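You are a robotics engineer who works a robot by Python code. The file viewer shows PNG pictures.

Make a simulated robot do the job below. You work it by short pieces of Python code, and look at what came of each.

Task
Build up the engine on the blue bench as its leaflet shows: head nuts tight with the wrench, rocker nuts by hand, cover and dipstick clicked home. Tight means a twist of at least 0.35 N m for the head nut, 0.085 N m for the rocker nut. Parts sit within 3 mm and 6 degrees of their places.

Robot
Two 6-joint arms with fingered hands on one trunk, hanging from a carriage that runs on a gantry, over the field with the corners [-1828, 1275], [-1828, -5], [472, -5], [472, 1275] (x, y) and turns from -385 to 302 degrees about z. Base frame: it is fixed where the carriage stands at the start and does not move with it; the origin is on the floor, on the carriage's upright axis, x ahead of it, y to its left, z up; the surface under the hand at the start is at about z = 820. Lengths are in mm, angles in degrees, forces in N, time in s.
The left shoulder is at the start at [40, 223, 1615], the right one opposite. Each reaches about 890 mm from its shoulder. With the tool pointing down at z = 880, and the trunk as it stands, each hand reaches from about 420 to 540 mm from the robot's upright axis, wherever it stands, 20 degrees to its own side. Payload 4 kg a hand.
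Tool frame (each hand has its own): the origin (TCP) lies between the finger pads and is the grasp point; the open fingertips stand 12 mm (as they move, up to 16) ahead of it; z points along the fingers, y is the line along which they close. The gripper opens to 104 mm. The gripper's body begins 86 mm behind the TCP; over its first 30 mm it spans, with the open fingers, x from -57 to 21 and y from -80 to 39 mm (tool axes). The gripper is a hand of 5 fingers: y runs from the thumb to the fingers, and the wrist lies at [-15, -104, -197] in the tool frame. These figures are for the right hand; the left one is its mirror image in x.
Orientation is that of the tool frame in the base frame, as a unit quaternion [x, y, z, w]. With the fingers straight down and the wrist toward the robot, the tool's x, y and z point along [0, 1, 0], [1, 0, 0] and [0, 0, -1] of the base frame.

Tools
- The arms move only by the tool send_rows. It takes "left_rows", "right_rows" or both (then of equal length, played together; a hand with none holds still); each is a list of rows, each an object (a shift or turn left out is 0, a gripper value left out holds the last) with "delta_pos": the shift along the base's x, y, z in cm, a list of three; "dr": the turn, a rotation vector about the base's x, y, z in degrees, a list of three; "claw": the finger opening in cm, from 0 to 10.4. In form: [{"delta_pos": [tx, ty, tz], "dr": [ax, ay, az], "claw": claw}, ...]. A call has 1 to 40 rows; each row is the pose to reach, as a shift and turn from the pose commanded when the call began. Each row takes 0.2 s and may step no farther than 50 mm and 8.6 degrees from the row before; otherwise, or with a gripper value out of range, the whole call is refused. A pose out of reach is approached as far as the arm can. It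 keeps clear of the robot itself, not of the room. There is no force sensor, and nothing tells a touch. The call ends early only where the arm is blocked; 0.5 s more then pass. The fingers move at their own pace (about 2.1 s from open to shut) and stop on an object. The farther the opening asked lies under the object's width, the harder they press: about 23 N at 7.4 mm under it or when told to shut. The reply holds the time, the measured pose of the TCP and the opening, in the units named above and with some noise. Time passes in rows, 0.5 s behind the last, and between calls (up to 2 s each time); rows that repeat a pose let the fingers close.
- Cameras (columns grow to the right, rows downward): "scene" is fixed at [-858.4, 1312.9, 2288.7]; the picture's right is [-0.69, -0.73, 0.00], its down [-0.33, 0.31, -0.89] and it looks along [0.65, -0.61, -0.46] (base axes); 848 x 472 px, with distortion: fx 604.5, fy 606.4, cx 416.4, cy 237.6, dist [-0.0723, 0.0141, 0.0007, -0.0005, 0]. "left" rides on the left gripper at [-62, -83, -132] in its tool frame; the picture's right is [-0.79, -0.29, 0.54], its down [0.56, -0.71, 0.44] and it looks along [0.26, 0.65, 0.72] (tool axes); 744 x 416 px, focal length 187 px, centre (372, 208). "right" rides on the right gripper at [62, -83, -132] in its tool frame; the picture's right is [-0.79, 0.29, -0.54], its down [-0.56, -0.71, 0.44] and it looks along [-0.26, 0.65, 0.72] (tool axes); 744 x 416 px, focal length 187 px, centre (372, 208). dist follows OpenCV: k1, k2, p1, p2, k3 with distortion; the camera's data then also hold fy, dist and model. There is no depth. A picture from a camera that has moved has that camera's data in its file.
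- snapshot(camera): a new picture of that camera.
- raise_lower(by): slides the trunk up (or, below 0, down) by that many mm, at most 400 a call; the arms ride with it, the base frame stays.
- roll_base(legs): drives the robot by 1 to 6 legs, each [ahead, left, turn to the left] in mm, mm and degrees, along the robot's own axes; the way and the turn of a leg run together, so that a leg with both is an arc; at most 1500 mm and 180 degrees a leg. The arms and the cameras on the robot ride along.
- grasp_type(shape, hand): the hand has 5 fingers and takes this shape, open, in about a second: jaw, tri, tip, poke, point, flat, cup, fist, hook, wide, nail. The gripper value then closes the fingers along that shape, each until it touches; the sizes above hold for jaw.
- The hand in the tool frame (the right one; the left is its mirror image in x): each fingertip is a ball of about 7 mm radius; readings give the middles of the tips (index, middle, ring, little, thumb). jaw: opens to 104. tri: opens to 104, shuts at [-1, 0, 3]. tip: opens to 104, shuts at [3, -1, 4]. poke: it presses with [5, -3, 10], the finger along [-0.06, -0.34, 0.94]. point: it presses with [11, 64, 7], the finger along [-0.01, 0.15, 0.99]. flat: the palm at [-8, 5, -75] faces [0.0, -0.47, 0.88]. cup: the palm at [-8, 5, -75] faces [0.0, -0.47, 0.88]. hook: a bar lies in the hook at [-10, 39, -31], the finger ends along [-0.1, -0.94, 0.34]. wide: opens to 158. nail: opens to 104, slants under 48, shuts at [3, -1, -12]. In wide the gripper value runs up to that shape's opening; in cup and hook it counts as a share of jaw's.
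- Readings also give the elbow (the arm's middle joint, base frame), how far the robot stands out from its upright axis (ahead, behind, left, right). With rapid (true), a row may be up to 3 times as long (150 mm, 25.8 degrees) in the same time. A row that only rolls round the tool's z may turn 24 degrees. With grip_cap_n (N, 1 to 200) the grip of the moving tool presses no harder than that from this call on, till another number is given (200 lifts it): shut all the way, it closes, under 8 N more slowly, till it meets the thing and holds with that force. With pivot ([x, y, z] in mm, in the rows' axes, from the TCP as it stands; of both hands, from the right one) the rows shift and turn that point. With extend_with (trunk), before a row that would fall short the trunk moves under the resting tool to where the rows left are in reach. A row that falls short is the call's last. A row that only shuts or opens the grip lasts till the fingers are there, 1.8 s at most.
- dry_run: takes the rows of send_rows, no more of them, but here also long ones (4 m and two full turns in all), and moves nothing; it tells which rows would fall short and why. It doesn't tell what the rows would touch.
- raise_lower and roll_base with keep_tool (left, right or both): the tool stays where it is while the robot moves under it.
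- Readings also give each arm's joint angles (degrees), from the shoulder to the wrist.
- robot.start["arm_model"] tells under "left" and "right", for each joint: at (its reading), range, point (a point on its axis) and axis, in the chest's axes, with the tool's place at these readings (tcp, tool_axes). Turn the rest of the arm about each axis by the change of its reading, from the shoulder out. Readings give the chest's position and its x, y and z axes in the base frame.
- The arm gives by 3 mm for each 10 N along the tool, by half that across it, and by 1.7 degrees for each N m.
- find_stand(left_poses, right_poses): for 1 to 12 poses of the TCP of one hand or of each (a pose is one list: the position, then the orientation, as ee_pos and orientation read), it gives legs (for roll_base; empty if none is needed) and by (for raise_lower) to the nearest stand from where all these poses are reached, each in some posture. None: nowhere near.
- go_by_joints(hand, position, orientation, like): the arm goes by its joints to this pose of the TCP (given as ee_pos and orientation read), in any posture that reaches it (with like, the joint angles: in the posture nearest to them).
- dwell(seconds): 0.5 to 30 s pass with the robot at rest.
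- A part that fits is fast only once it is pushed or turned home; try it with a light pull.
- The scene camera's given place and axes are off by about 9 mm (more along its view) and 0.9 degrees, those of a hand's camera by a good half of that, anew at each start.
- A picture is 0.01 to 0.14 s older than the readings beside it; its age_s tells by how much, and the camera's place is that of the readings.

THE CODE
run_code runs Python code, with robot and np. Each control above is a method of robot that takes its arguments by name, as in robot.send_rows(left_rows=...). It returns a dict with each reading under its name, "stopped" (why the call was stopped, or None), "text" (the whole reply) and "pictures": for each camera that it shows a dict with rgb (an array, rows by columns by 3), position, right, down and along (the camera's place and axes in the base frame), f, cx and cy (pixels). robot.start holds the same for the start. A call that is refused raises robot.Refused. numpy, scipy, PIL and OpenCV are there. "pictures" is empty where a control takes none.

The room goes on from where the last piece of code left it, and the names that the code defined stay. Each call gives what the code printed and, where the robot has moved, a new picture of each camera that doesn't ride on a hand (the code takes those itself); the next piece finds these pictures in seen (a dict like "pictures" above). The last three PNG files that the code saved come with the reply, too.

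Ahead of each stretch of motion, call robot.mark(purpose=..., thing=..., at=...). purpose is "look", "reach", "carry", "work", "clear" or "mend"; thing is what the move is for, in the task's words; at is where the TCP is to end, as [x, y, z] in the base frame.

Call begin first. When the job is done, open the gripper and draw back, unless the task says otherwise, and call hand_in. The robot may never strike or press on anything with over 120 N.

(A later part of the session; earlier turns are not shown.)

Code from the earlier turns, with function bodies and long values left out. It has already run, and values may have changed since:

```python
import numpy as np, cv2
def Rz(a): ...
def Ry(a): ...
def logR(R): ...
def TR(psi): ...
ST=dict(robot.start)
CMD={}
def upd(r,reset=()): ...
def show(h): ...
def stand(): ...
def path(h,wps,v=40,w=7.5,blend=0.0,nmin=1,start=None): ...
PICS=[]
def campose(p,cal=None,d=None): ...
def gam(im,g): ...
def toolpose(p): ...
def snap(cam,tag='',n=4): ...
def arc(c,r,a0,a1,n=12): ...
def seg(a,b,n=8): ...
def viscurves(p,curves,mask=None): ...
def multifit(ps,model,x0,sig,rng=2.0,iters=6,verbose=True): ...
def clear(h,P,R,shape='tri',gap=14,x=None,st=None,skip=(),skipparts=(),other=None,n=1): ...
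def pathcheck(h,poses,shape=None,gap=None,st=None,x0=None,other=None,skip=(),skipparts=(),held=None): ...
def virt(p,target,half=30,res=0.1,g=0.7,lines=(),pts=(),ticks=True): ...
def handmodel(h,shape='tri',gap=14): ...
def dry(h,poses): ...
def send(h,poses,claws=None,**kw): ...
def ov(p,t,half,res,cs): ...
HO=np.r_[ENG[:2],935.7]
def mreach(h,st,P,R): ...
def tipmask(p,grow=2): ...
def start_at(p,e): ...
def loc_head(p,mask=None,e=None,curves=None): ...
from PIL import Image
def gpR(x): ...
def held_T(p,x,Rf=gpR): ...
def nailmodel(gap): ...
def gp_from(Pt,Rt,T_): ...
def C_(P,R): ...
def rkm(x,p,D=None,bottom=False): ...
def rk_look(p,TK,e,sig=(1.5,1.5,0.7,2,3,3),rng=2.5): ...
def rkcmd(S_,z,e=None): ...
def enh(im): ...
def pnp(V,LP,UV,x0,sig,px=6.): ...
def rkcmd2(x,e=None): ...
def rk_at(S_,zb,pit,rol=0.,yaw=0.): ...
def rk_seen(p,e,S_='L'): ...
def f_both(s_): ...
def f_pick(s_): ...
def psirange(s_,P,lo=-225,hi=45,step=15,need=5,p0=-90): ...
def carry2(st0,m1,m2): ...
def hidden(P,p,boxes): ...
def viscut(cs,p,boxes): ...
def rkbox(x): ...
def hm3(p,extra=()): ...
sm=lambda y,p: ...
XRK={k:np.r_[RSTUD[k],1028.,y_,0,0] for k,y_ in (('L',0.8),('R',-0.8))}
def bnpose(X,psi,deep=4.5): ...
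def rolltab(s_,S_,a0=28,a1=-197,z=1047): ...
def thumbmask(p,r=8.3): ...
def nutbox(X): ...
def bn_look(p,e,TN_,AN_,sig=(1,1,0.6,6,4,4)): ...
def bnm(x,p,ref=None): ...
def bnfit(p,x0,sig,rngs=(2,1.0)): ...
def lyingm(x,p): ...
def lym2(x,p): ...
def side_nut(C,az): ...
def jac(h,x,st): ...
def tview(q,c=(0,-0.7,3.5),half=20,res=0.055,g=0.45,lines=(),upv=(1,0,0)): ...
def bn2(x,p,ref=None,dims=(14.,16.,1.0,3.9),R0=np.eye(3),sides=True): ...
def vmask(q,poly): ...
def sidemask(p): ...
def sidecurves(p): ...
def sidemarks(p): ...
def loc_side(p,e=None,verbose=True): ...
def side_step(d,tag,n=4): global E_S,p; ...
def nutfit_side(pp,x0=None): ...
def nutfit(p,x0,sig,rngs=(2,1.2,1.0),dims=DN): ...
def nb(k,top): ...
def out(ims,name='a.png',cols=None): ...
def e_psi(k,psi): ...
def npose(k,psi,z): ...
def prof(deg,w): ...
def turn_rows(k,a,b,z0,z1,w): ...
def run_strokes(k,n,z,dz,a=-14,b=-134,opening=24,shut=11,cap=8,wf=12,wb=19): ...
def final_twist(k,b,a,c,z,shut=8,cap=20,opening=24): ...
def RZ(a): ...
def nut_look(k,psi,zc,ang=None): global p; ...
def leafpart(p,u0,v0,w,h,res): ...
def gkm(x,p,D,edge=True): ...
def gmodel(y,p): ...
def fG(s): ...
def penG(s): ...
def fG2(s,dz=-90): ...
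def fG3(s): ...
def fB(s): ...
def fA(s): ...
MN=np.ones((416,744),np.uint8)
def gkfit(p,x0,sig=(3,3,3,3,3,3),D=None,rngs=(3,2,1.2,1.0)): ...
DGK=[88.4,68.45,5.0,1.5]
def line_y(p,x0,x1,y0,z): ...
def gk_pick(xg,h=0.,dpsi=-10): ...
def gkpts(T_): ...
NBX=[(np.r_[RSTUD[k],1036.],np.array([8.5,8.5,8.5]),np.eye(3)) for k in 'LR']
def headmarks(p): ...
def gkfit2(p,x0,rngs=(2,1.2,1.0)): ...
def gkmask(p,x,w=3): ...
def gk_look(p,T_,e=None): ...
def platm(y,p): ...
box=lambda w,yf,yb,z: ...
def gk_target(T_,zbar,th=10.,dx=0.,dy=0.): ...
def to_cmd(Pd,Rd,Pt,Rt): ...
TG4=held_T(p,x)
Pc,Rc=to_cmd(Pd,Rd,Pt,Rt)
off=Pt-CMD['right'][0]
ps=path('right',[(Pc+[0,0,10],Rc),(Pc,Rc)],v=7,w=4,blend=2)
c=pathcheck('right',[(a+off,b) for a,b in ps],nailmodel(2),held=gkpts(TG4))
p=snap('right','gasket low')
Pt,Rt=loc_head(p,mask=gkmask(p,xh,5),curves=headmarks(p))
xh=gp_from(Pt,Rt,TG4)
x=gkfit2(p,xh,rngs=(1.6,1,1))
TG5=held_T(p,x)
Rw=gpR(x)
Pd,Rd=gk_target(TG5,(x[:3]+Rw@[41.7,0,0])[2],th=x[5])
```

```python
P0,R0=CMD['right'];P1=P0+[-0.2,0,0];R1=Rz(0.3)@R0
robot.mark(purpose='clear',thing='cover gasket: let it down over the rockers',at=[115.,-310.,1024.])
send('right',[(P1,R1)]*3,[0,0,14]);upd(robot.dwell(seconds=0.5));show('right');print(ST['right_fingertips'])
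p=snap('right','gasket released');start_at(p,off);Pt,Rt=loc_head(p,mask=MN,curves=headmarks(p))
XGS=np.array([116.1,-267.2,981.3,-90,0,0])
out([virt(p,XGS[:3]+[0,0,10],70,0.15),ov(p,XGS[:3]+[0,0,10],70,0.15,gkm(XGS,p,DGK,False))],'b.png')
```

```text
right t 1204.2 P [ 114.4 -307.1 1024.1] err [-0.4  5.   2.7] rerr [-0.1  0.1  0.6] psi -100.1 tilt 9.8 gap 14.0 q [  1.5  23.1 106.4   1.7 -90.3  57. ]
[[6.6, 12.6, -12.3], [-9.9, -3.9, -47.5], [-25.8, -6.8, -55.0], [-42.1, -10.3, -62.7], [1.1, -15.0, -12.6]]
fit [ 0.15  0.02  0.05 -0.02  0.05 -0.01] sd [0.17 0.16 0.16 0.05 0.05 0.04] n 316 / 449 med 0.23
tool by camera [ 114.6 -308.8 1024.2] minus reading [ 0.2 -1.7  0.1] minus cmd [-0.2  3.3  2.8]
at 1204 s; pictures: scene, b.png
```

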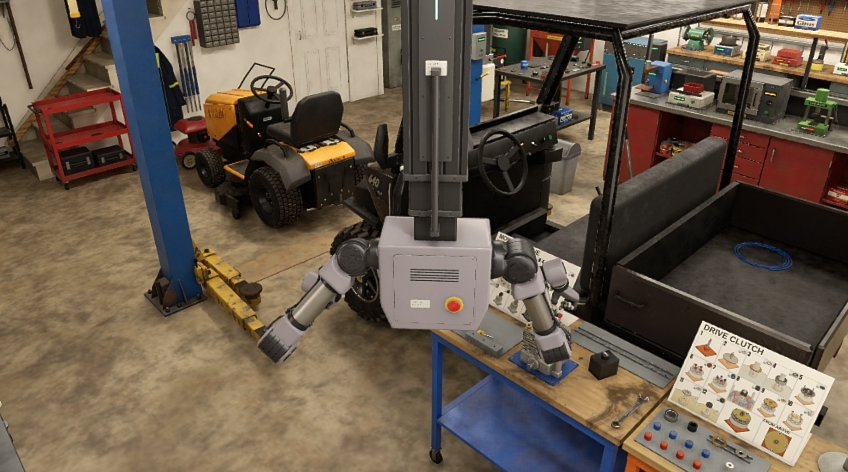

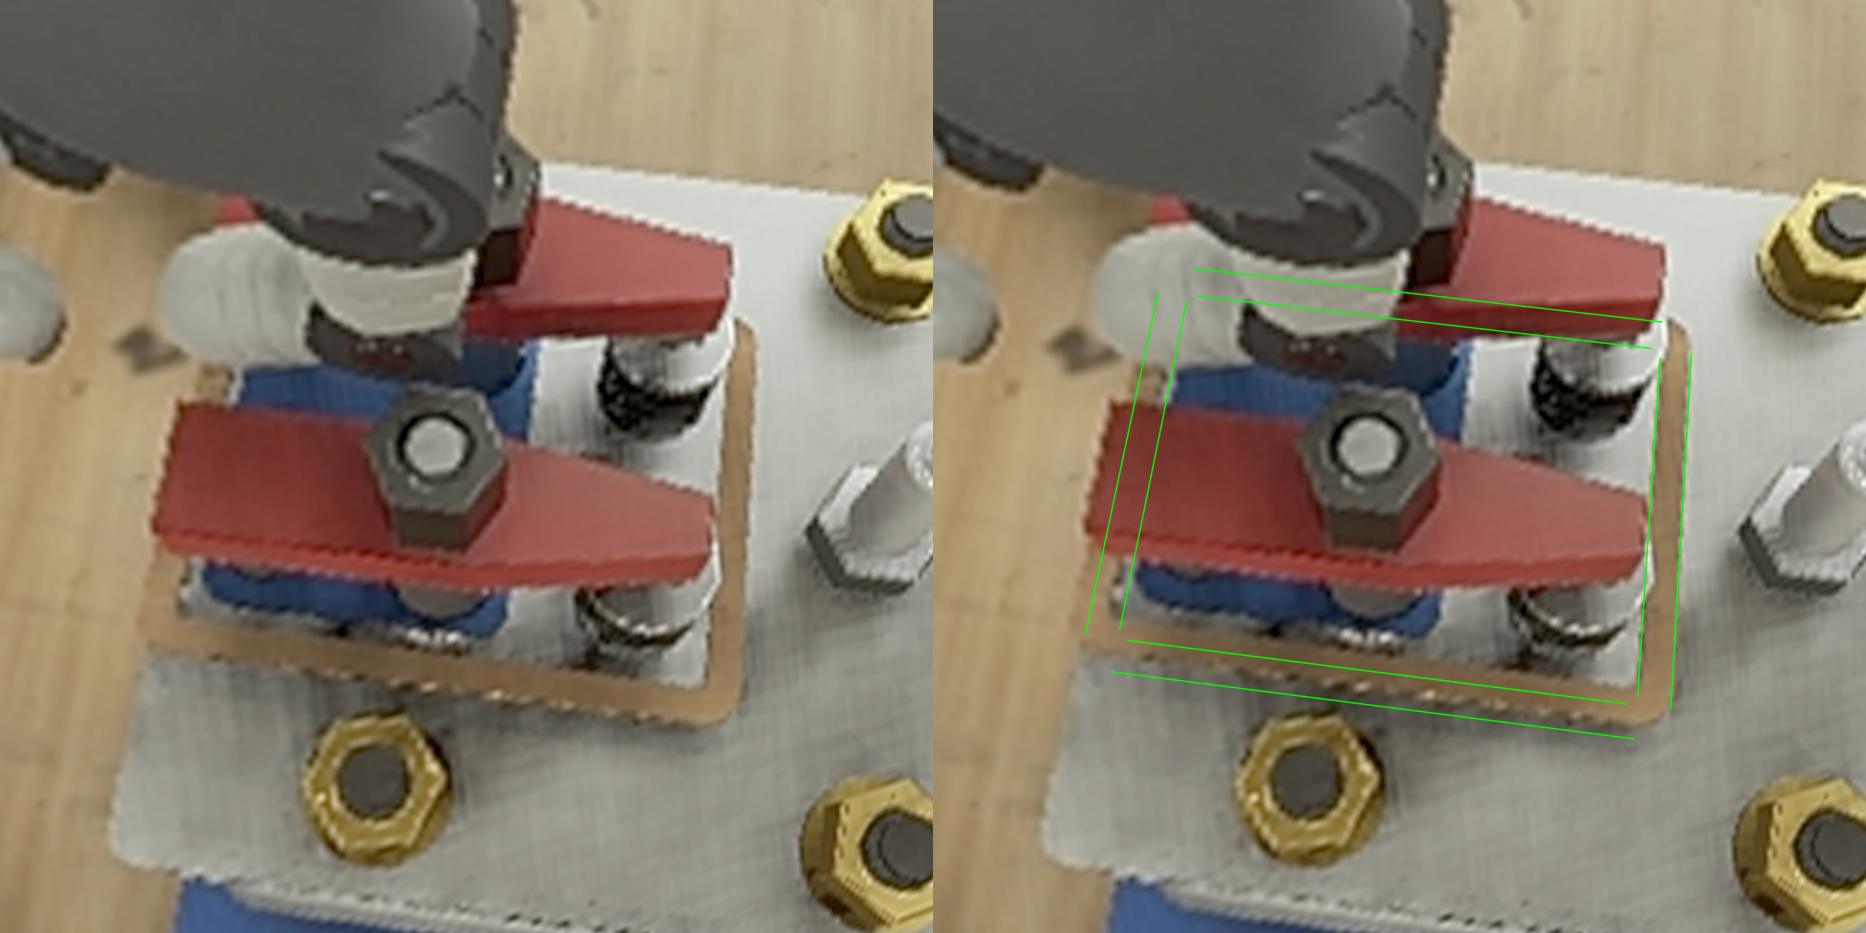

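```python
RKB=sum([rkbox(x_) for x_ in XRK.values()],[])+NBX+[(HO+[s*17,-3,62],np.array([9.,9,13]),np.eye(3)) for s in (1,-1)]+[(np.array([116.5,-280.6,992]),np.array([26.5,22.5,2.]),np.eye(3))]
def gkvis(x,p,ref):
    cs=gkm(x,p,DGK,False);cr=gkm(ref,p,DGK,False);o=[]
    for (c,s),(r_,_) in zip(cs,cr):
        k=~hidden(r_,p,RKB);idx=np.split(np.arange(len(c)),np.where(np.diff(k.astype(int))!=0)[0]+1)
        o+=[(c[i],s) for i in idx if k[i[0]] and len(i)>=3]
    return o
def gkseat(p,x0,sig=(1.5,1.5,2,2,5,3)):
    x=np.array(x0,float)
    for r_ in (2.5,1.5,1.0):
        rf=x.copy();x=multifit([p],lambda y,p:gkvis(y,p,rf),x,list(sig),rng=r_,verbose=r_==1.0)
    Rw=gpR(x);print('corners (head frame) BL BR FR FL',[np.round(x[:3]+Rw@np.array([a_*44.2,b_*34.2,0])-HO,1).tolist() for a_,b_ in ((1,1),(1,-1),(-1,-1),(-1,1))]);return x
p['mask']=MN;PGR=p;print(p['position'])
xa=gkseat(p,[114.6,-267.2,984.3,-90,5,0]);xb=gkseat(p,[114.,-267.2,981.3,-90,0,0])
out([ov(p,XGS[:3]+[0,0,10],55,0.15,gkvis(xa,p,xa)),virt(p,HO+[28,-5,48],half=22,res=0.06)],'b.png')
```

```text
[ 182.8 -258.7 1177.2]
fit [ 114.65 -267.96  985.5   -90.4     4.64   -0.04] sd [0.22 0.19 0.53 0.3  1.52 1.21] med [0.18]
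corners (head frame) BL BR FR FL [[32.3, -75.0, 52.6], [-35.8, -74.5, 47.1], [-35.2, 13.9, 47.0], [32.9, 13.4, 52.5]]
fit [ 113.45 -266.95  981.49  -89.69    1.31   -2.07] sd [0.31 0.37 1.   0.39 2.09 2.04] med [0.16]
corners (head frame) BL BR FR FL [[31.7, -73.5, 48.2], [-36.6, -73.9, 46.6], [-37.0, 14.4, 43.4], [31.3, 14.8, 45.0]]
at 1204 s; pictures: b.png
```

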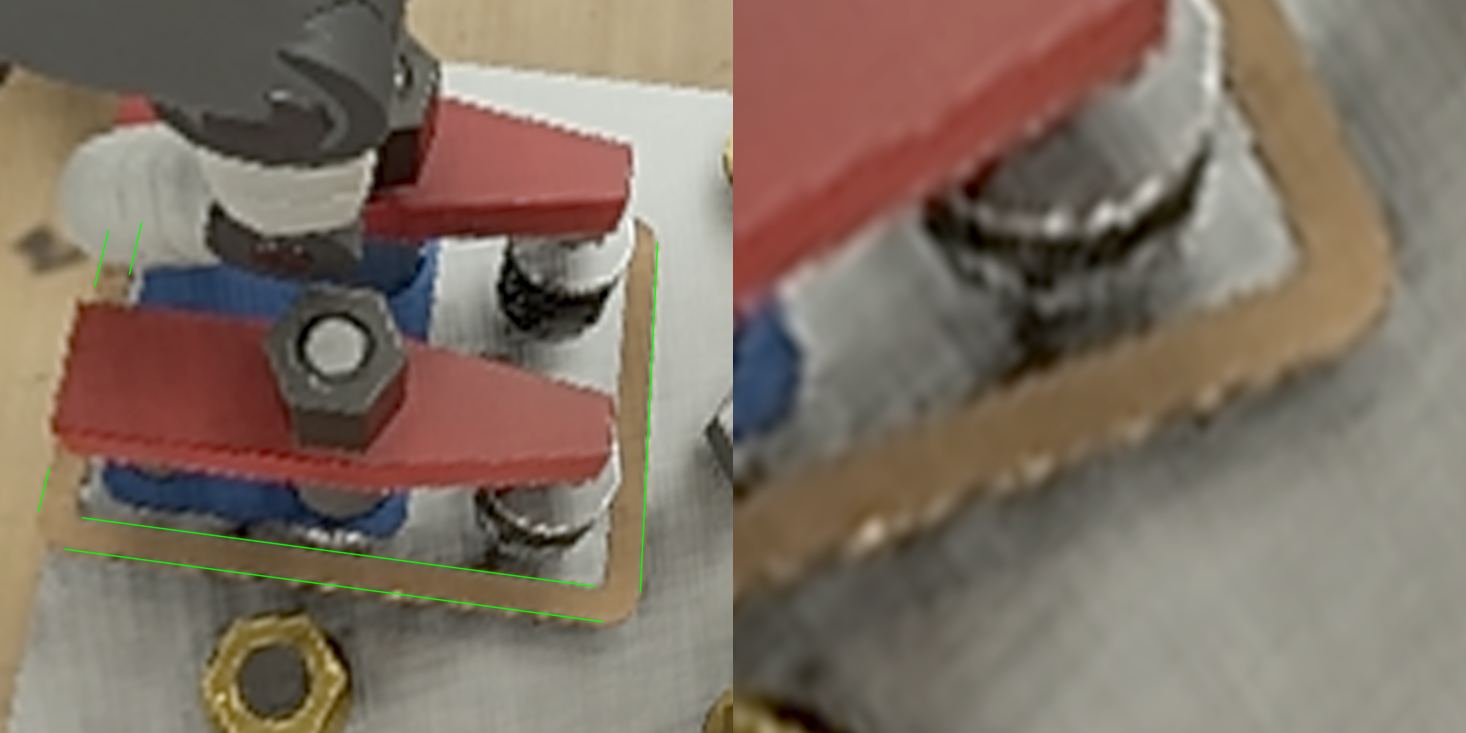

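```python
TI=np.array([10.7,56.5,2.8]);hmO=handmodel('right','tip',99);st=stand()
def push_pose(x_,y_,z_,psi=0,tilt=8):
    R=Ry(-tilt)@TR(psi);return HO+[x_,y_,z_]-R@TI,R
for psi in (0,-15,-30):
  for tilt in (4,10):
    for x_ in (-44,-36):
        P,R=push_pose(x_,-12,54.5,psi,tilt);m,xq=mreach('right',st,P,R)
        print(psi,tilt,x_,round(m),np.round(xq),clear('right',P,R,hmO,x=xq,st=st,n=4))
```

```text
0 4 -44 19 [-34.  76. 102. 113. -31. -66.] [(2.3, 'head', 'indextip'), (7.0, 'nutBR', 'indextip'), (8.3, 'plat', 'indextip'), (8.6, 'valveR', 'index')]
0 4 -36 21 [-32.  74. 103. 108. -33. -62.] [(1.0, 'plat', 'indextip'), (1.2, 'valveR', 'index'), (2.3, 'head', 'indextip'), (3.7, 'noseR', 'index')]
0 10 -44 22 [-32.  74.  96. 127. -34. -81.] [(2.3, 'head', 'indextip'), (7.0, 'nutBR', 'index'), (8.4, 'plat', 'indextip'), (10.6, 'valveR', 'index')]
0 10 -36 23 [-31.  72.  98. 122. -35. -78.] [(1.1, 'plat', 'indextip'), (2.3, 'head', 'indextip'), (3.1, 'valveR', 'index'), (5.6, 'noseR', 'index')]
-15 4 -44 -16 [-59.  87. 109.  51.   4.  10.] [(2.3, 'head', 'indextip'), (6.9, 'nutBR', 'indextip'), (8.3, 'plat', 'indextip'), (8.9, 'valveR', 'index')]
-15 4 -36 -8 [-52.  85. 112.  80.  -4. -19.] [(1.1, 'plat', 'indextip'), (1.6, 'valveR', 'index'), (2.3, 'head', 'indextip'), (3.6, 'noseR', 'index')]
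-15 10 -44 2 [-44.  83. 102. 148. -14. -85.] [(2.3, 'head', 'indextip'), (6.9, 'nutBR', 'indextip'), (8.4, 'plat', 'indextip'), (10.9, 'valveR', 'index')]
-15 10 -36 1 [-43.  81. 104. 135. -13. -74.] [(1.2, 'plat', 'indextip'), (2.3, 'head', 'indextip'), (3.5, 'valveR', 'index'), (5.5, 'guide', 'indextip')]
-30 4 -44 -7 [-55.  73. 108.   4.  -5.  56.] [(2.3, 'head', 'indextip'), (6.6, 'nutBR', 'indextip'), (8.4, 'plat', 'indextip'), (9.5, 'valveR', 'index')]
-30 4 -36 -1 [-52.  70. 112.  20. -11.  39.] [(1.1, 'plat', 'indextip'), (2.3, 'head', 'indextip'), (2.3, 'valveR', 'index'), (3.6, 'noseR', 'index')]
-30 10 -44 -11 [-53.  68. 108.  20.  -1.  38.] [(2.3, 'head', 'indextip'), (6.6, 'nutBR', 'indextip'), (8.5, 'plat', 'indextip'), (11.2, 'valveR', 'indextip')]
-30 10 -36 -8 [-51.  67. 110.  30.  -4.  28.] [(1.2, 'plat', 'indextip'), (2.3, 'head', 'indextip'), (3.8, 'valveR', 'indextip'), (5.4, 'guide', 'indextip')]
at 1204 s; pictures: none, as the robot has not moved
```

```python
for psi in (-70,-85,-100):
  for tilt in (8,14):
    for x_ in (-44,-36):
        P,R=push_pose(x_,-12,54.5,psi,tilt);m,xq=mreach('right',st,P,R)
        print(psi,tilt,x_,round(m),np.round(xq),clear('right',P,R,hmO,x=xq,st=st,n=5,skip=('head',)))
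```

```text
-70 8 -44 22 [-43.  43. 122.  -2. -43.  66.] [(6.1, 'nutBR', 'indextip'), (8.8, 'plat', 'indextip'), (11.3, 'studBR', 'indextip'), (11.7, 'valveR', 'indextip'), (12.2, 'guide', 'indextip')]
-70 8 -36 22 [-41.  40. 122.  -1. -45.  62.] [(1.2, 'plat', 'indextip'), (4.2, 'valveR', 'indextip'), (5.4, 'guide', 'indextip'), (5.9, 'rockR', 'index'), (6.5, 'noseR', 'index')]
-70 14 -44 20 [-46.  45. 118.  -6. -33.  76.] [(6.1, 'nutBR', 'indextip'), (8.7, 'plat', 'indextip'), (11.3, 'studBR', 'indextip'), (11.6, 'valveR', 'indextip'), (12.3, 'guide', 'indextip')]
-70 14 -36 22 [-44.  43. 119.  -4. -35.  71.] [(1.2, 'plat', 'indextip'), (4.2, 'valveR', 'indextip'), (5.5, 'guide', 'indextip'), (7.7, 'rockR', 'index'), (8.7, 'noseR', 'index')]
-85 8 -44 20 [-35.  29. 124.  -6. -60.  65.] [(6.0, 'nutBR', 'indextip'), (8.8, 'plat', 'indextip'), (11.2, 'studBR', 'indextip'), (11.7, 'valveR', 'indextip'), (12.4, 'guide', 'indextip')]
-85 8 -36 20 [-33.  26. 124.  -7. -61.  63.] [(1.2, 'plat', 'indextip'), (4.3, 'valveR', 'indextip'), (5.6, 'guide', 'indextip'), (6.3, 'rockR', 'index'), (7.0, 'noseR', 'index')]
-85 14 -44 21 [-39.  33. 123.  -5. -51.  74.] [(5.9, 'nutBR', 'indextip'), (8.7, 'plat', 'indextip'), (11.2, 'studBR', 'indextip'), (11.6, 'valveR', 'indextip'), (12.4, 'guide', 'indextip')]
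-85 14 -36 21 [-37.  31. 123.  -5. -52.  71.] [(1.2, 'plat', 'indextip'), (4.2, 'valveR', 'indextip'), (5.6, 'guide', 'indextip'), (8.4, 'rockR', 'index'), (8.5, 'nutBR', 'indextip')]
-100 8 -44 21 [-27.  17. 123. -14. -73.  68.] [(5.9, 'nutBR', 'indextip'), (8.8, 'plat', 'indextip'), (11.1, 'studBR', 'indextip'), (11.7, 'valveR', 'indextip'), (12.6, 'guide', 'indextip')]
-100 8 -36 21 [-25.  15. 123. -15. -74.  66.] [(1.2, 'plat', 'indextip'), (4.3, 'valveR', 'indextip'), (5.8, 'guide', 'indextip'), (6.8, 'rockR', 'index'), (7.5, 'noseR', 'index')]
-100 14 -44 20 [-31.  22. 124.  -9. -67.  75.] [(5.9, 'nutBR', 'indextip'), (8.7, 'plat', 'indextip'), (11.1, 'studBR', 'indextip'), (11.7, 'valveR', 'indextip'), (12.7, 'guide', 'indextip')]
-100 14 -36 20 [-29.  20. 124. -10. -68.  73.] [(1.2, 'plat', 'indextip'), (4.2, 'valveR', 'indextip'), (5.8, 'guide', 'indextip'), (8.4, 'nutBR', 'indextip'), (9.3, 'rockR', 'index')]
at 1204 s; pictures: none, as the robot has not moved
```

```python
TI=np.array([9.6,46.,3.8]);hmO=handmodel('right','tip',78);e_=Pt-CMD['right'][0];P0,R0=CMD['right']
Ph,Rh=C_(*push_pose(-45,-12,62,-92,10))
head=[(P0+[0,-1,8],R0),(P0+[0,-1,24],R0),(P0+[-3,1,42],R0)]
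top=np.r_[Ph[:2]+[-3,0],1068.]
ps1=path('right',[(top,Rh)],v=18,w=4,start=head[-1])
ps2=path('right',[(Ph,Rh)],v=16,start=ps1[-1])
ps=head+ps1+ps2;cl=[14,14,40]+[80]*(len(ps)-3)
print(len(ps1),pathcheck('right',[(a+e_,b) for a,b in ps[2:]],hmO),dry('right',ps))
print([clear('right',a+e_,b,hmO)[:3] for a,b in ps])
```

```text
8 {'margin': 7.4, 'clear': (7.3, 'nutBR', 'indextip', 14), 'jump': 7, 'n': 15, 'x': array([-31.3,  27.1, 124.7,  -6.5, -66. ,  70.1])} (True, 'every row is in reach')
[(-5.6, 'bnL', 'thumb'), (1.4, 'bnL', 'thumbtip'), (19.7, 'bnL', 'thumbtip'), (22.0, 'bnR', 'thumbtip'), (27.0, 'bnR', 'thumbtip'), (27.2, 'rockR', 'indextip'), (22.2, 'bnR', 'indextip'), (17.0, 'bnR', 'indextip'), (19.7, 'bnR', 'indextip'), (26.1, 'bnR', 'indextip'), (30.1, 'bnR', 'indextip'), (25.4, 'bnR', 'indextip'), (20.0, 'bnR', 'indextip'), (15.4, 'rockR', 'indextip'), (14.1, 'valveR', 'indextip'), (10.3, 'nutBR', 'indextip'), (7.3, 'nutBR', 'indextip')]
at 1204 s; pictures: scene
```

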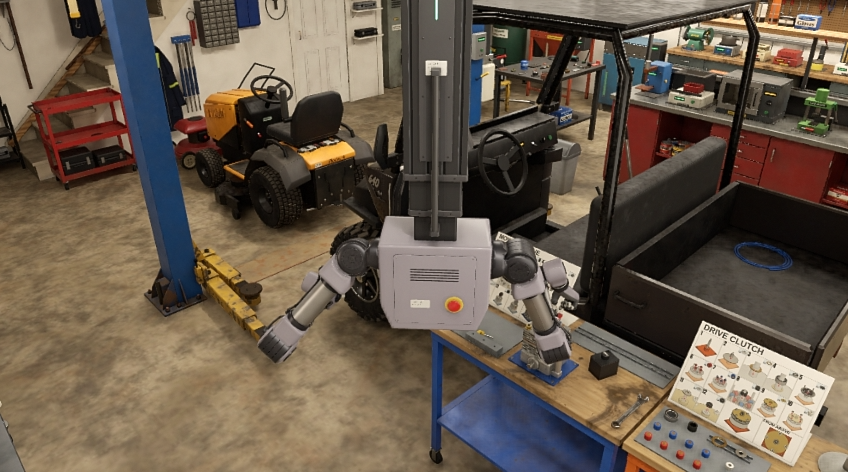

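```python
robot.mark(purpose='mend',thing='cover gasket: push it off the platform edge',at=[float(v) for v in push_pose(-36,-12,54.5,-92,10)[0]])
send('right',ps,cl);upd(robot.dwell(seconds=0.5));show('right');print(ST['right_fingertips'])
p=snap('right','nudge hover');Pt,Rt=loc_head(p,e=e_,curves=headmarks(p));Pt,Rt=loc_head(p,curves=headmarks(p))
print('index tip (head frame)',Pt+Rt@p['tips'][0]-HO)
p['mask']=tipmask(p);xa2=gkseat(p,xa)
Image.fromarray(gam(cv2.resize(p['rgb'],None,fx=2,fy=2,interpolation=cv2.INTER_CUBIC),0.75)).save('a.png')
out([virt(p,HO+[0,0,52],55,0.15),ov(p,HO+[0,0,52],55,0.15,gkvis(xa2,p,xa2))],'b.png')
```

```text
right t 1208.5 P [  62.1 -201.9  999.4] err [-0.7  4.5  2.1] rerr [0.1 0.5 0.9] psi -91.7 tilt 9.4 gap 79.3 q [-31.2  26.9 124.5  -6.3 -65.8  69.1]
[[9.6, 46.3, 3.8], [-9.9, -3.9, -47.5], [-25.8, -6.8, -55.0], [-42.1, -10.3, -62.7], [0.0, -48.4, 3.4]]
fit [-0.27 -0.31 -0.11  0.04 -0.12 -0.02] sd [0.21 0.22 0.2  0.08 0.06 0.06] n 347 / 483 med 0.28
tool by camera [  62.9 -205.1  997.6] minus reading [ 0.8 -3.2 -1.8] minus cmd [0.1 1.4 0.3]
fit [-0.13 -0.25 -0.07  0.03 -0.08 -0.02] sd [0.21 0.22 0.2  0.08 0.06 0.05] n 344 / 483 med 0.25
tool by camera [  62.9 -205.2  997.4] minus reading [ 0.8 -3.3 -2. ] minus cmd [0.1 1.2 0.1]
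index tip (head frame) [-44.5 -14.4  58.8]
fit [ 115.88 -270.71  983.28  -89.89    6.52   -0.79] sd [0.1  0.33 0.4  0.22 0.55 0.29] med [0.12]
corners (head frame) BL BR FR FL [[33.8, -77.4, 52.1], [-34.2, -77.6, 44.3], [-34.2, 10.8, 43.1], [33.7, 10.9, 50.9]]
at 1209 s; pictures: scene, a.png, b.png
```

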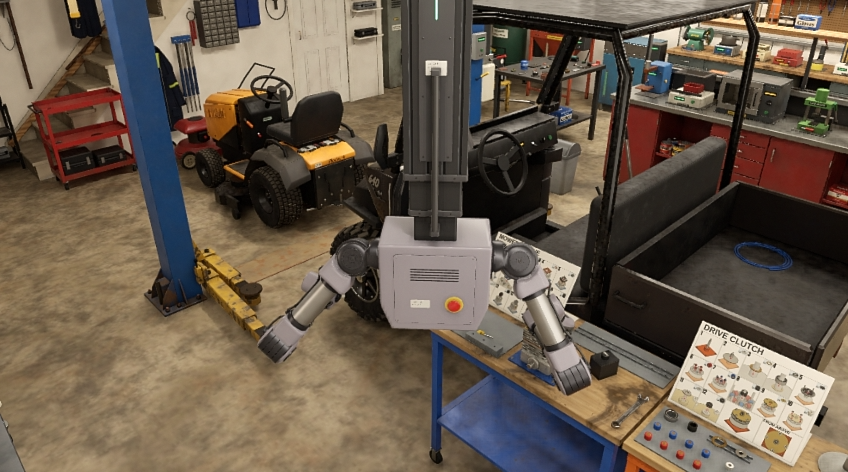

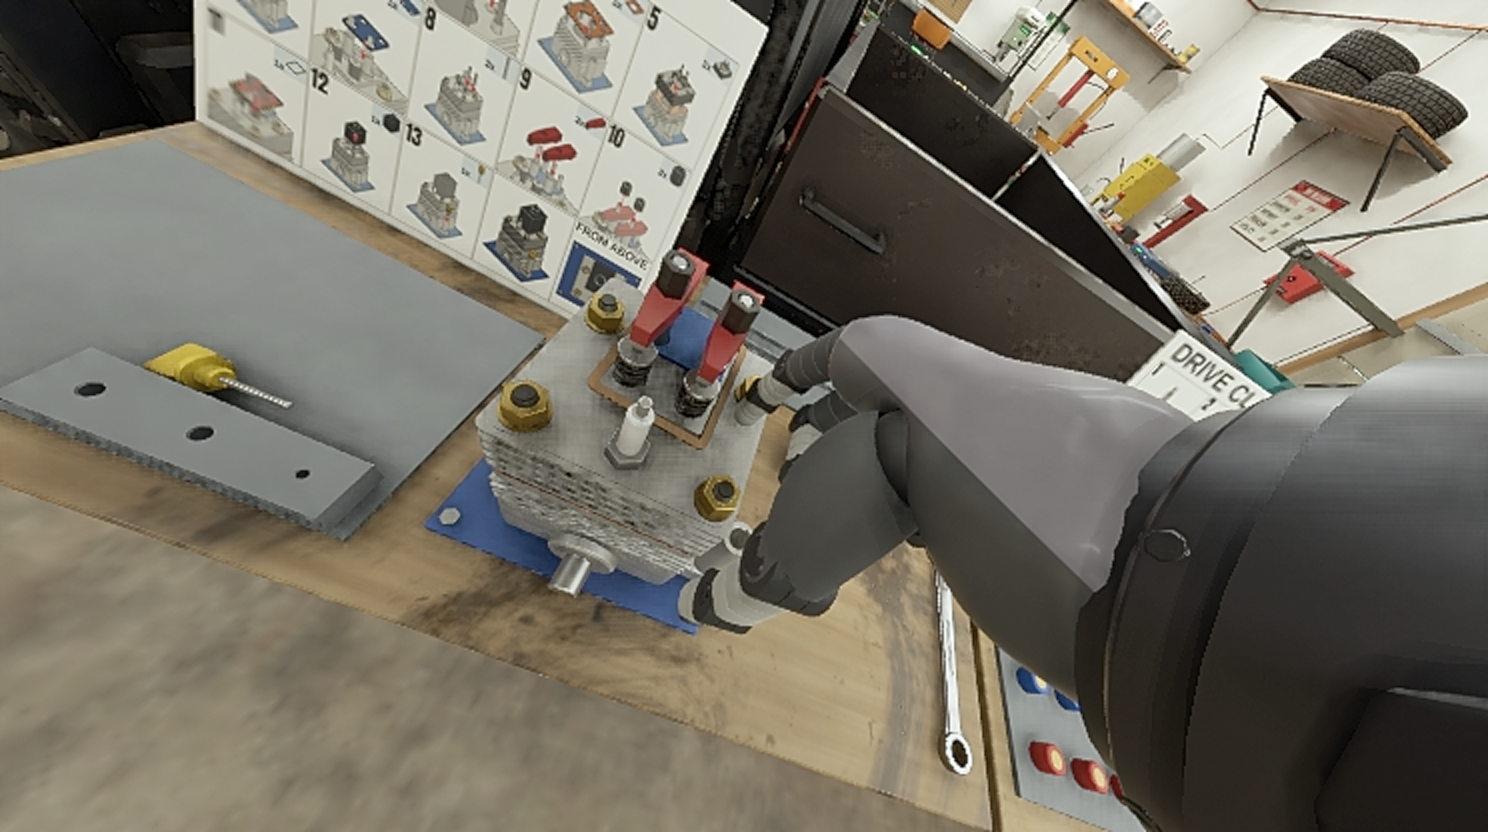

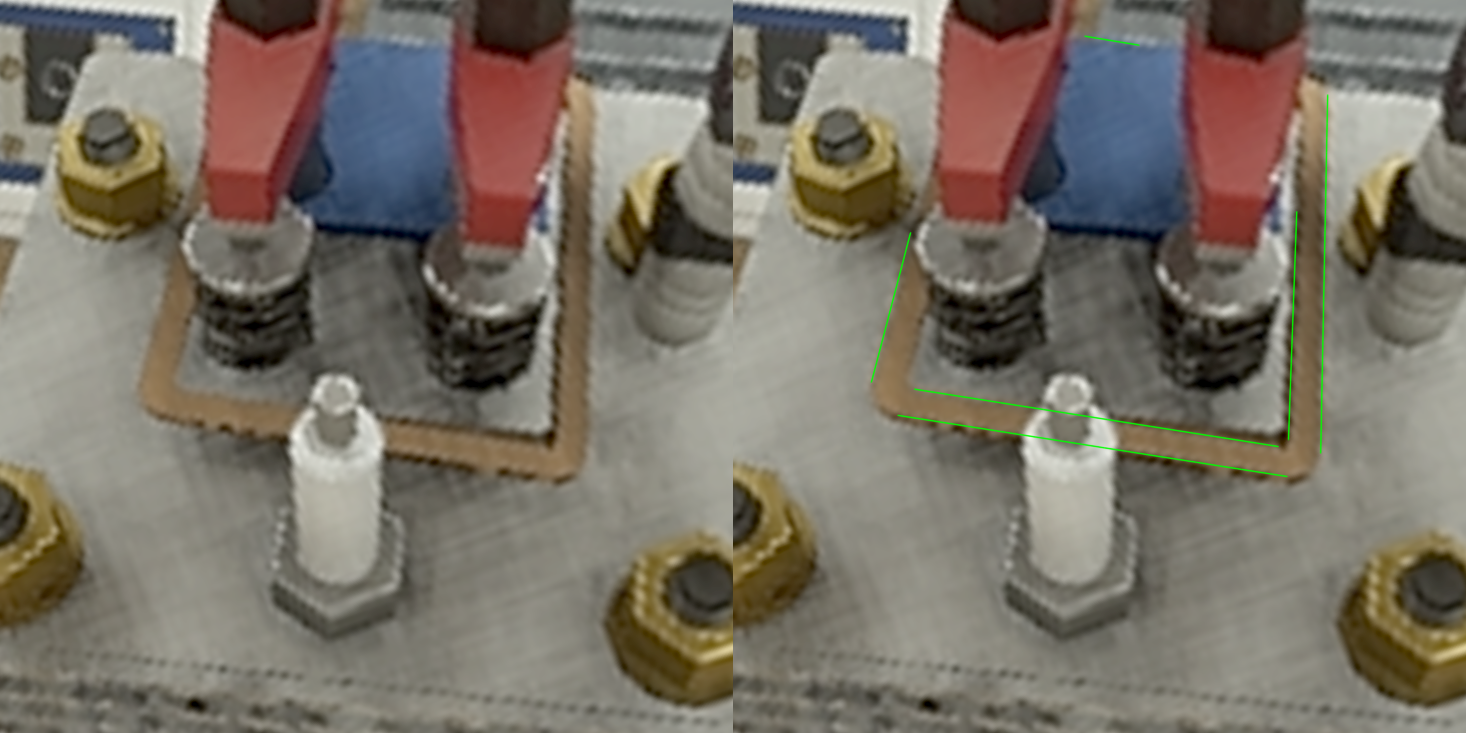

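```python
cs=viscurves(p,headmarks(p),tipmask(p))
def hm4(p): return [(c,s) for c,s in headmarks(p) if not (c[:,1].min()>HO[1]+42 and abs(c[0,2]-979.7)<1.5) and not (abs(c[:,1].mean()-HO[1]-8.5)<0.3 and c[0,2]<987)]
im1=ov(p,HO+[0,0,60],75,0.2,cs)
p['d']=np.zeros(6);P_,R_=campose(p);p['position']=P_;p['right'],p['down'],p['along']=R_.T
for i in range(3): Pt,Rt=loc_head(p,e=np.array([-0.5,3.3,2.3]) if i==0 else None,curves=hm4(p))
print(p['d'],'index tip (head frame)',Pt+Rt@p['tips'][0]-HO);xa2=gkseat(p,xa)
out([im1,ov(p,HO+[0,0,60],75,0.2,viscurves(p,hm4(p),tipmask(p)))],'b.png')
```

```text
fit [-0.13  0.4   0.18 -0.01 -0.01  0.01] sd [0.21 0.24 0.22 0.08 0.06 0.06] n 303 / 435 med 0.23
tool by camera [  62.5 -203.   999.3] minus reading [ 0.4 -1.1 -0.1] minus cmd [-0.3  3.4  2. ]
fit [ 0.03  0.41  0.17 -0.02  0.05  0.  ] sd [0.21 0.24 0.22 0.08 0.06 0.06] n 304 / 435 med 0.22
tool by camera [  62.5 -203.1  999.2] minus reading [ 0.4 -1.2 -0.2] minus cmd [-0.3  3.3  2. ]
fit [-0.03  0.42  0.16 -0.02  0.03  0.  ] sd [0.21 0.24 0.22 0.08 0.06 0.06] n 307 / 435 med 0.23
tool by camera [  62.5 -203.1  999.2] minus reading [ 0.4 -1.2 -0.2] minus cmd [-0.3  3.3  1.9]
[-0.2 -1.3  1.   0.2 -0.3 -0. ] index tip (head frame) [-45.  -12.3  60.6]
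fit [ 115.39 -268.76  984.71  -89.88    6.13   -0.81] sd [0.1  0.33 0.4  0.21 0.54 0.32] med [0.12]
corners (head frame) BL BR FR FL [[33.3, -75.5, 53.3], [-34.7, -75.6, 46.0], [-34.7, 12.8, 44.7], [33.3, 12.9, 52.0]]
at 1209 s; pictures: b.png
```

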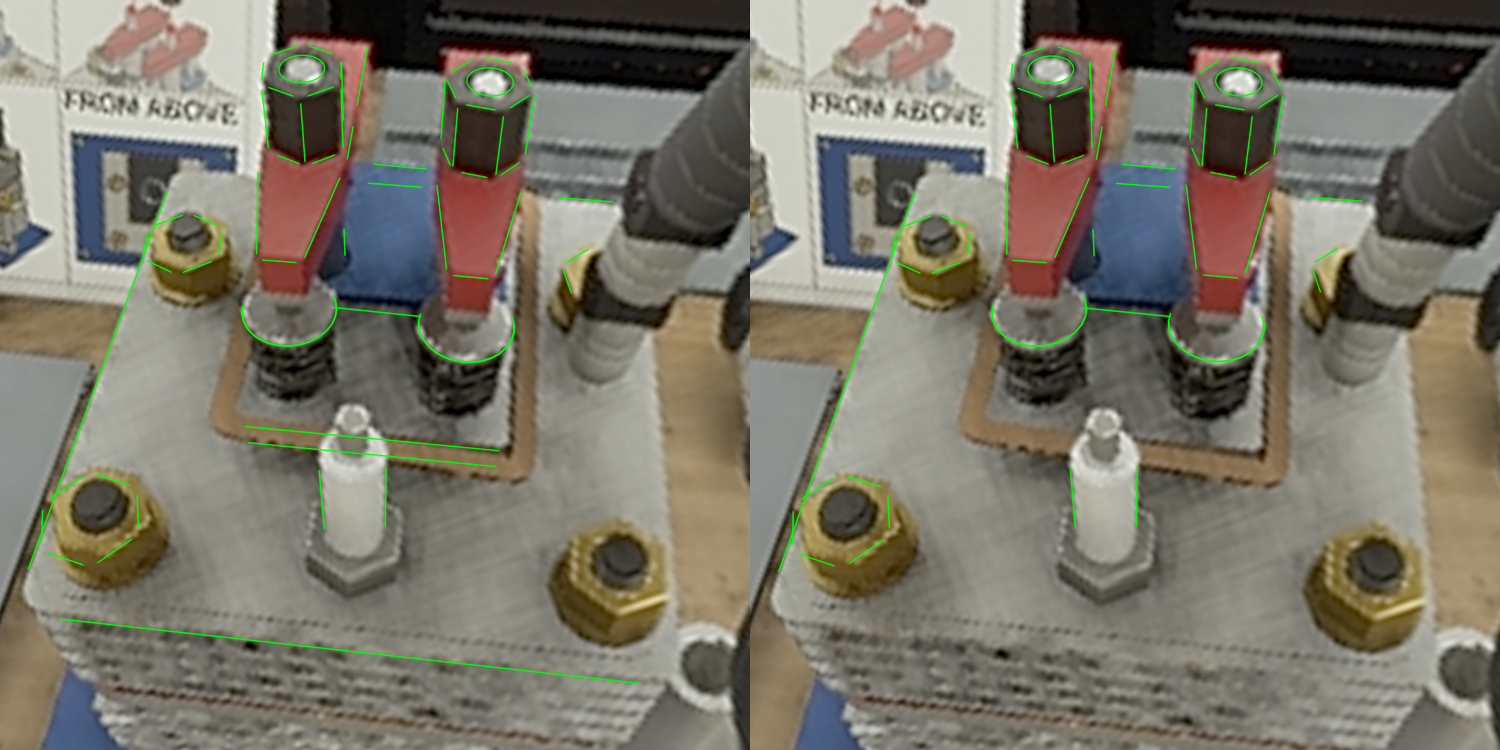

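```python
P0,R0=CMD['right'];EN=Pt-P0
ps=[(P0+d,R0) for d in ([0.5,0,-3],[1,0,-5.6],[1.5,0,-6.6],[3,0,-6.6],[4.5,0,-6.6],[6,0,-6.6],[7,0,-6.6])]
send('right',ps);upd(robot.dwell(seconds=0.5));show('right');print(ST['right_fingertips'])
p=snap('right','nudge 1');Pt,Rt=loc_head(p,e=EN,curves=hm4(p))
print('index tip (head frame)',Pt+Rt@p['tips'][0]-HO)
p['mask']=tipmask(p);xs_=gkseat(p,[116.5,-267.8,981.3,-90,0,0])
out([virt(p,HO+[0,0,52],55,0.15),ov(p,HO+[0,0,52],55,0.15,gkvis(xs_,p,xs_))],'b.png')
```

```text
right t 1210.8 P [  69.7 -202.3  993.4] err [-0.1  4.1  2.7] rerr [0.1 0.5 0.9] psi -91.7 tilt 9.4 gap 79.3 q [-29.5  24.1 123.1  -7.3 -65.7  66.7]
[[9.6, 46.3, 3.8], [-9.9, -3.9, -47.5], [-25.8, -6.8, -55.0], [-42.1, -10.3, -62.7], [0.0, -48.4, 3.4]]
fit [-0.07 -0.06 -0.01  0.   -0.06 -0.05] sd [0.21 0.24 0.22 0.08 0.06 0.06] n 301 / 434 med 0.22
tool by camera [  69.3 -203.3  992.7] minus reading [-0.4 -1.  -0.7] minus cmd [-0.5  3.1  2. ]
index tip (head frame) [-38.2 -12.5  54.1]
fit [ 116.98 -265.7   985.63  -90.43   -7.85    1.04] sd [0.12 0.47 0.62 0.2  0.62 1.25] med [0.12]
corners (head frame) BL BR FR FL [[34.3, -72.7, 44.5], [-33.4, -72.2, 53.8], [-32.6, 16.1, 55.4], [35.2, 15.6, 46.1]]
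at 1211 s; pictures: scene, b.png
```

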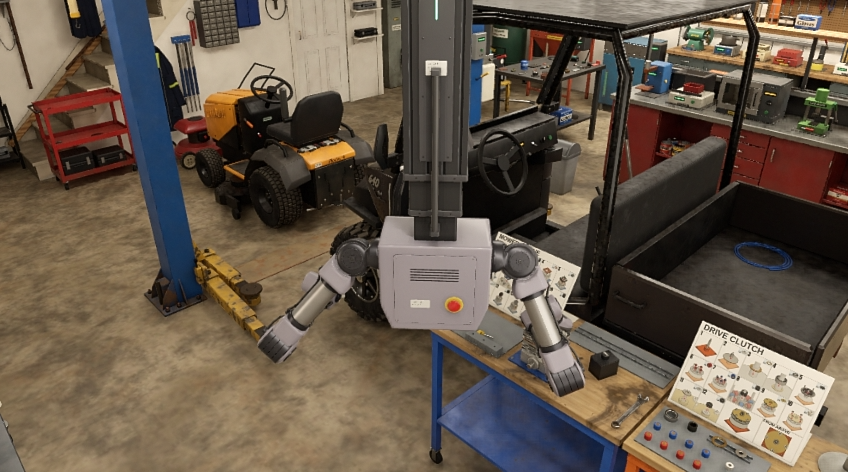

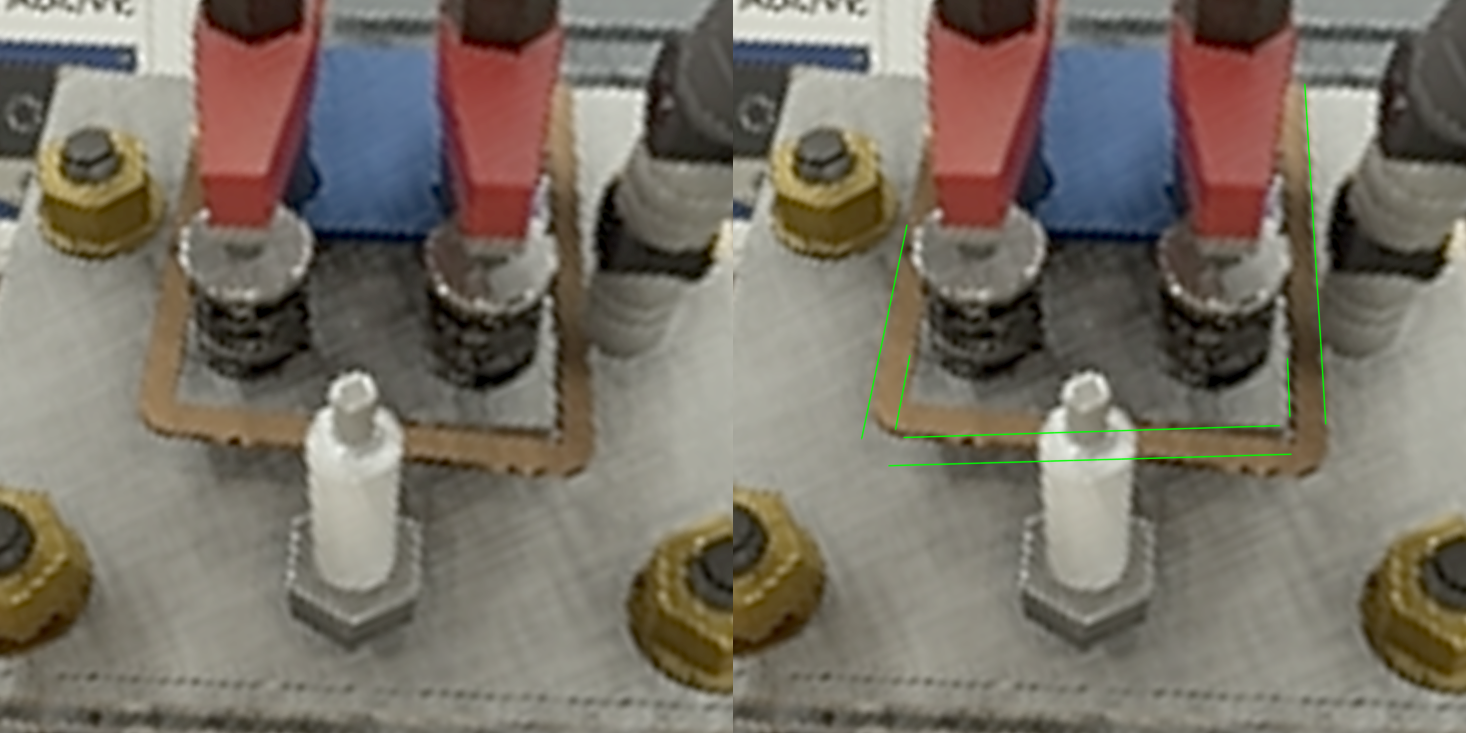

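```python
xs_=gkseat(p,xa2)
tipW=Pt+Rt@p['tips'][0];cam=np.array([p['right'],p['down'],p['along']])
v_=tipW-p['position'];v_/=np.linalg.norm(v_);r1=np.cross(v_,[0,0,1]);r1/=np.linalg.norm(r1);r2=np.cross(v_,r1)
out([virt(p,HO+[-36,-12,50],22,0.06,lines=[tipW+arc((0,0,0),7,0,360,30)@np.array([r1,r2,v_]),(seg(HO+[-35,-30,45.5],HO+[-35,10,45.5],5),(255,0,0))],pts=[np.r_[tipW[:2],979.7]]),virt(p,HO+[-36,-12,50],22,0.06,g=0.9)],'b.png')
```

```text
fit [ 115.45 -269.38  985.39  -89.72    6.8    -2.63] sd [0.11 0.38 0.46 0.22 0.52 0.33] med [0.14]
corners (head frame) BL BR FR FL [[33.3, -76.0, 55.8], [-34.6, -76.3, 47.7], [-34.6, 12.0, 43.6], [33.3, 12.3, 51.7]]
at 1211 s; pictures: b.png
```

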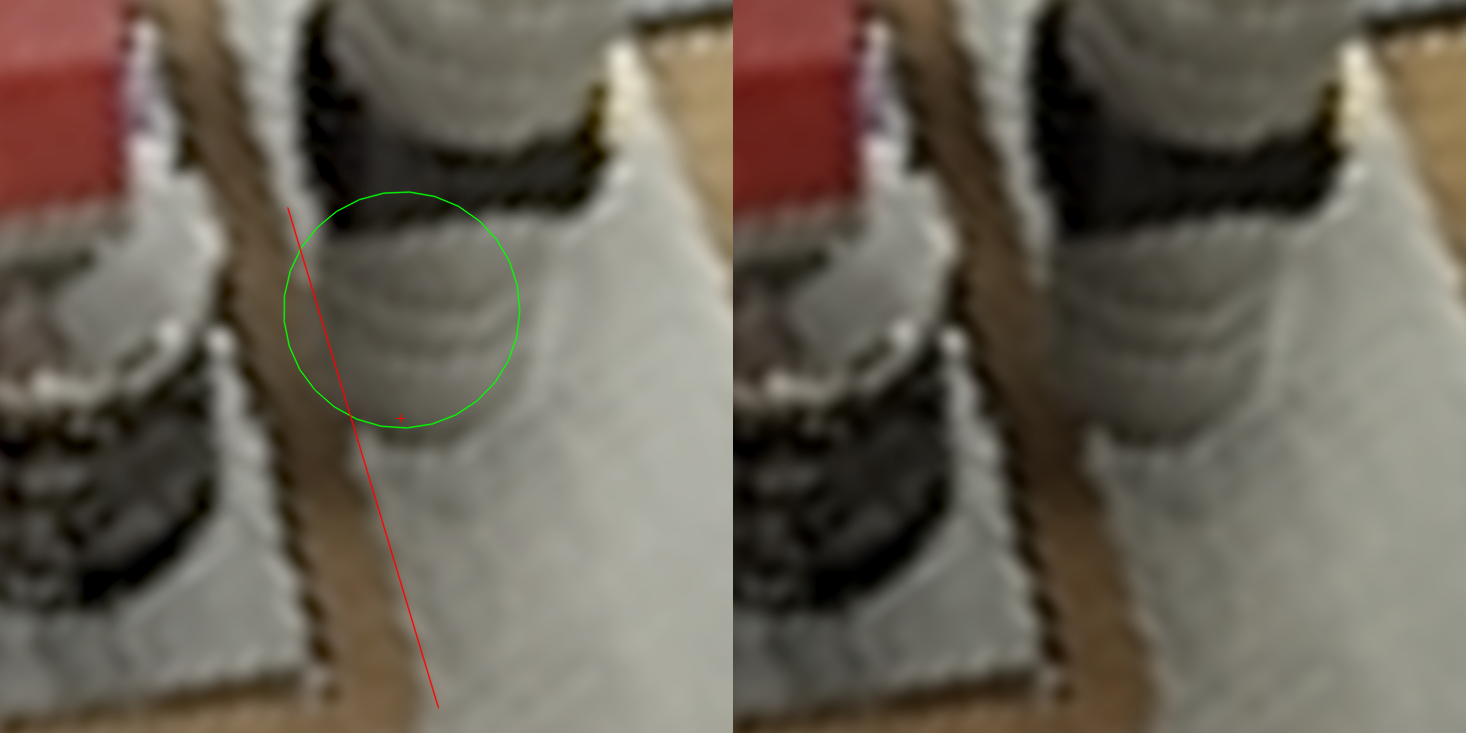

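```python
P0,R0=CMD['right']
ps=[(P0+d,R0) for d in ([-0.2,0,-1.2],[0,0,-2.1],[1.2,0,-2.1],[2.6,0,-2.1])]
send('right',ps);upd(robot.dwell(seconds=0.5));show('right');print(ST['right_fingertips'])
p=snap('right','nudge 2');Pt,Rt=loc_head(p,e=EN,curves=hm4(p))
print('index tip (head frame)',Pt+Rt@p['tips'][0]-HO)
p['mask']=tipmask(p);XGS=np.array([116.6,-267.6,981.3,-90,0,0])
out([virt(p,HO+[0,0,52],55,0.15),ov(p,HO+[0,0,52],55,0.15,gkvis(XGS,p,XGS))],'b.png')
```

```text
right t 1212.7 P [  71.  -201.6  991.1] err [-1.4  4.8  2.5] rerr [-0.3  0.2  0.7] psi -92.0 tilt 9.6 gap 79.2 q [-29.1  22.8 122.7  -8.3 -65.3  66. ]
[[9.9, 46.3, 4.1], [-9.9, -3.9, -47.5], [-25.8, -6.8, -55.0], [-42.1, -10.3, -62.7], [0.0, -48.4, 3.4]]
fit [-0.07 -0.17 -0.02  0.04 -0.07 -0.04] sd [0.21 0.22 0.21 0.08 0.06 0.05] n 322 / 435 med 0.21
tool by camera [  72.1 -203.9  990.9] minus reading [ 1.1 -2.3 -0.2] minus cmd [-0.3  2.5  2.3]
index tip (head frame) [-35.2 -13.1  52.5]
at 1213 s; pictures: scene, b.png
```

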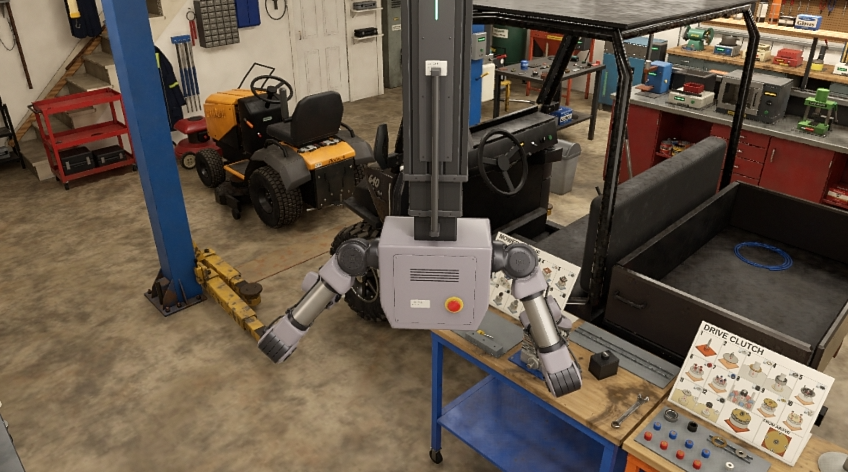

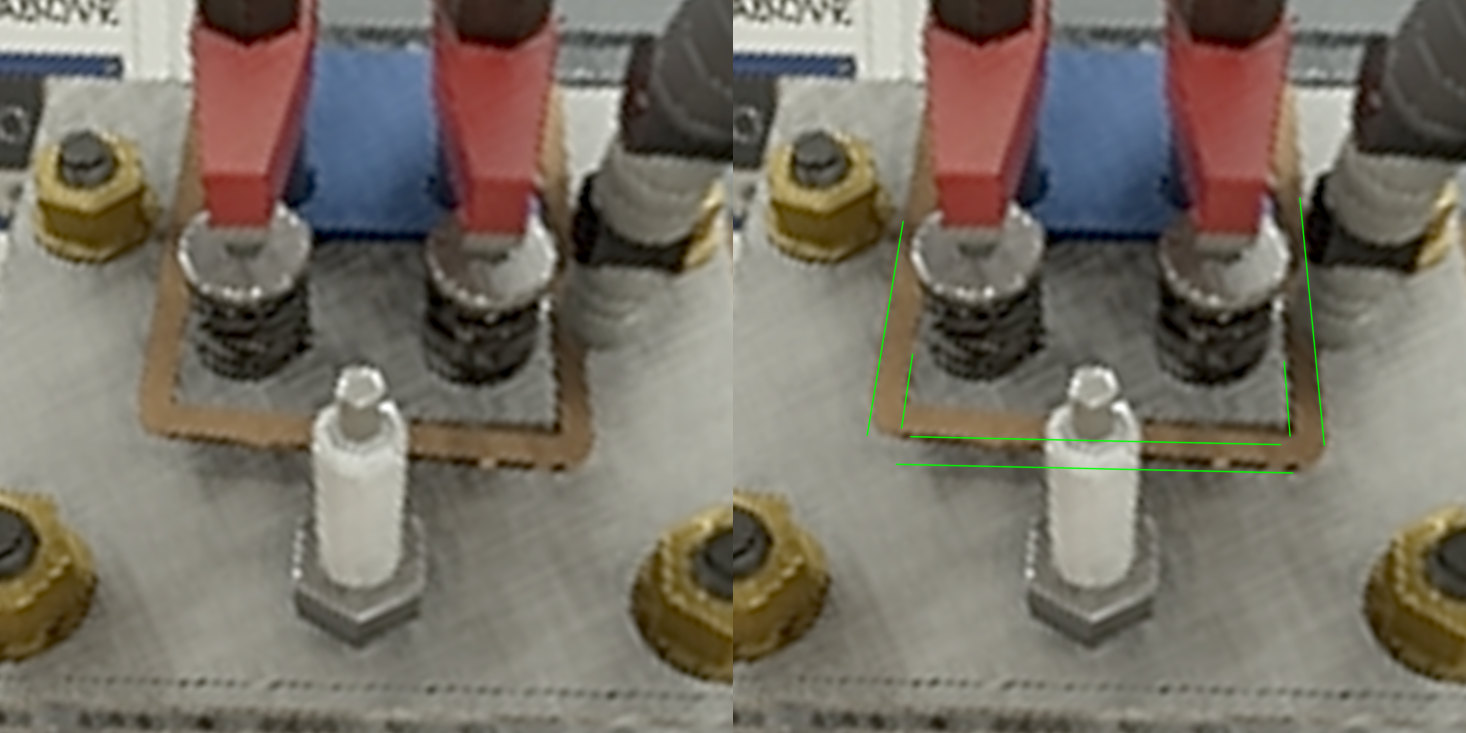

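```python
def gkseat2(p,x0):
    return gkseat(p,x0,sig=(1.5,0.5,0.5,2,3,0.3))
for q in PICS[-3:]:
    q['mask']=tipmask(q);gkseat2(q,[115.2,-268.3,984.8,-90,6,0])
tipW=Pt+Rt@p['tips'][0]
out([virt(q,HO+[-33,-8,50],24,0.07,g=0.6,lines=[(seg(HO+[-35,-30,45.5],HO+[-35,10,45.5],5),(255,0,0)),seg(HO+[-28,-30,50],HO+[-28,8.3,50],5)]) for q in PICS[-2:]],'b.png')
```

```text
fit [ 115.38 -268.65  984.41  -90.04    5.93   -0.1 ] sd [0.1  0.23 0.33 0.21 0.54 0.29] med [0.11]
corners (head frame) BL BR FR FL [[33.3, -75.5, 52.3], [-34.8, -75.4, 45.3], [-34.7, 13.0, 45.1], [33.3, 12.9, 52.2]]
fit [ 115.39 -268.8   984.46  -90.3     5.83   -0.03] sd [0.1  0.24 0.33 0.2  0.49 0.29] med [0.1]
corners (head frame) BL BR FR FL [[33.1, -75.8, 52.3], [-35.0, -75.4, 45.3], [-34.5, 13.0, 45.3], [33.5, 12.6, 52.2]]
fit [ 115.56 -269.03  984.49  -90.17    6.14    0.04] sd [0.11 0.28 0.36 0.23 0.49 0.29] med [0.12]
corners (head frame) BL BR FR FL [[33.3, -75.9, 52.4], [-34.7, -75.7, 45.1], [-34.4, 12.7, 45.2], [33.6, 12.5, 52.5]]
at 1213 s; pictures: b.png
```

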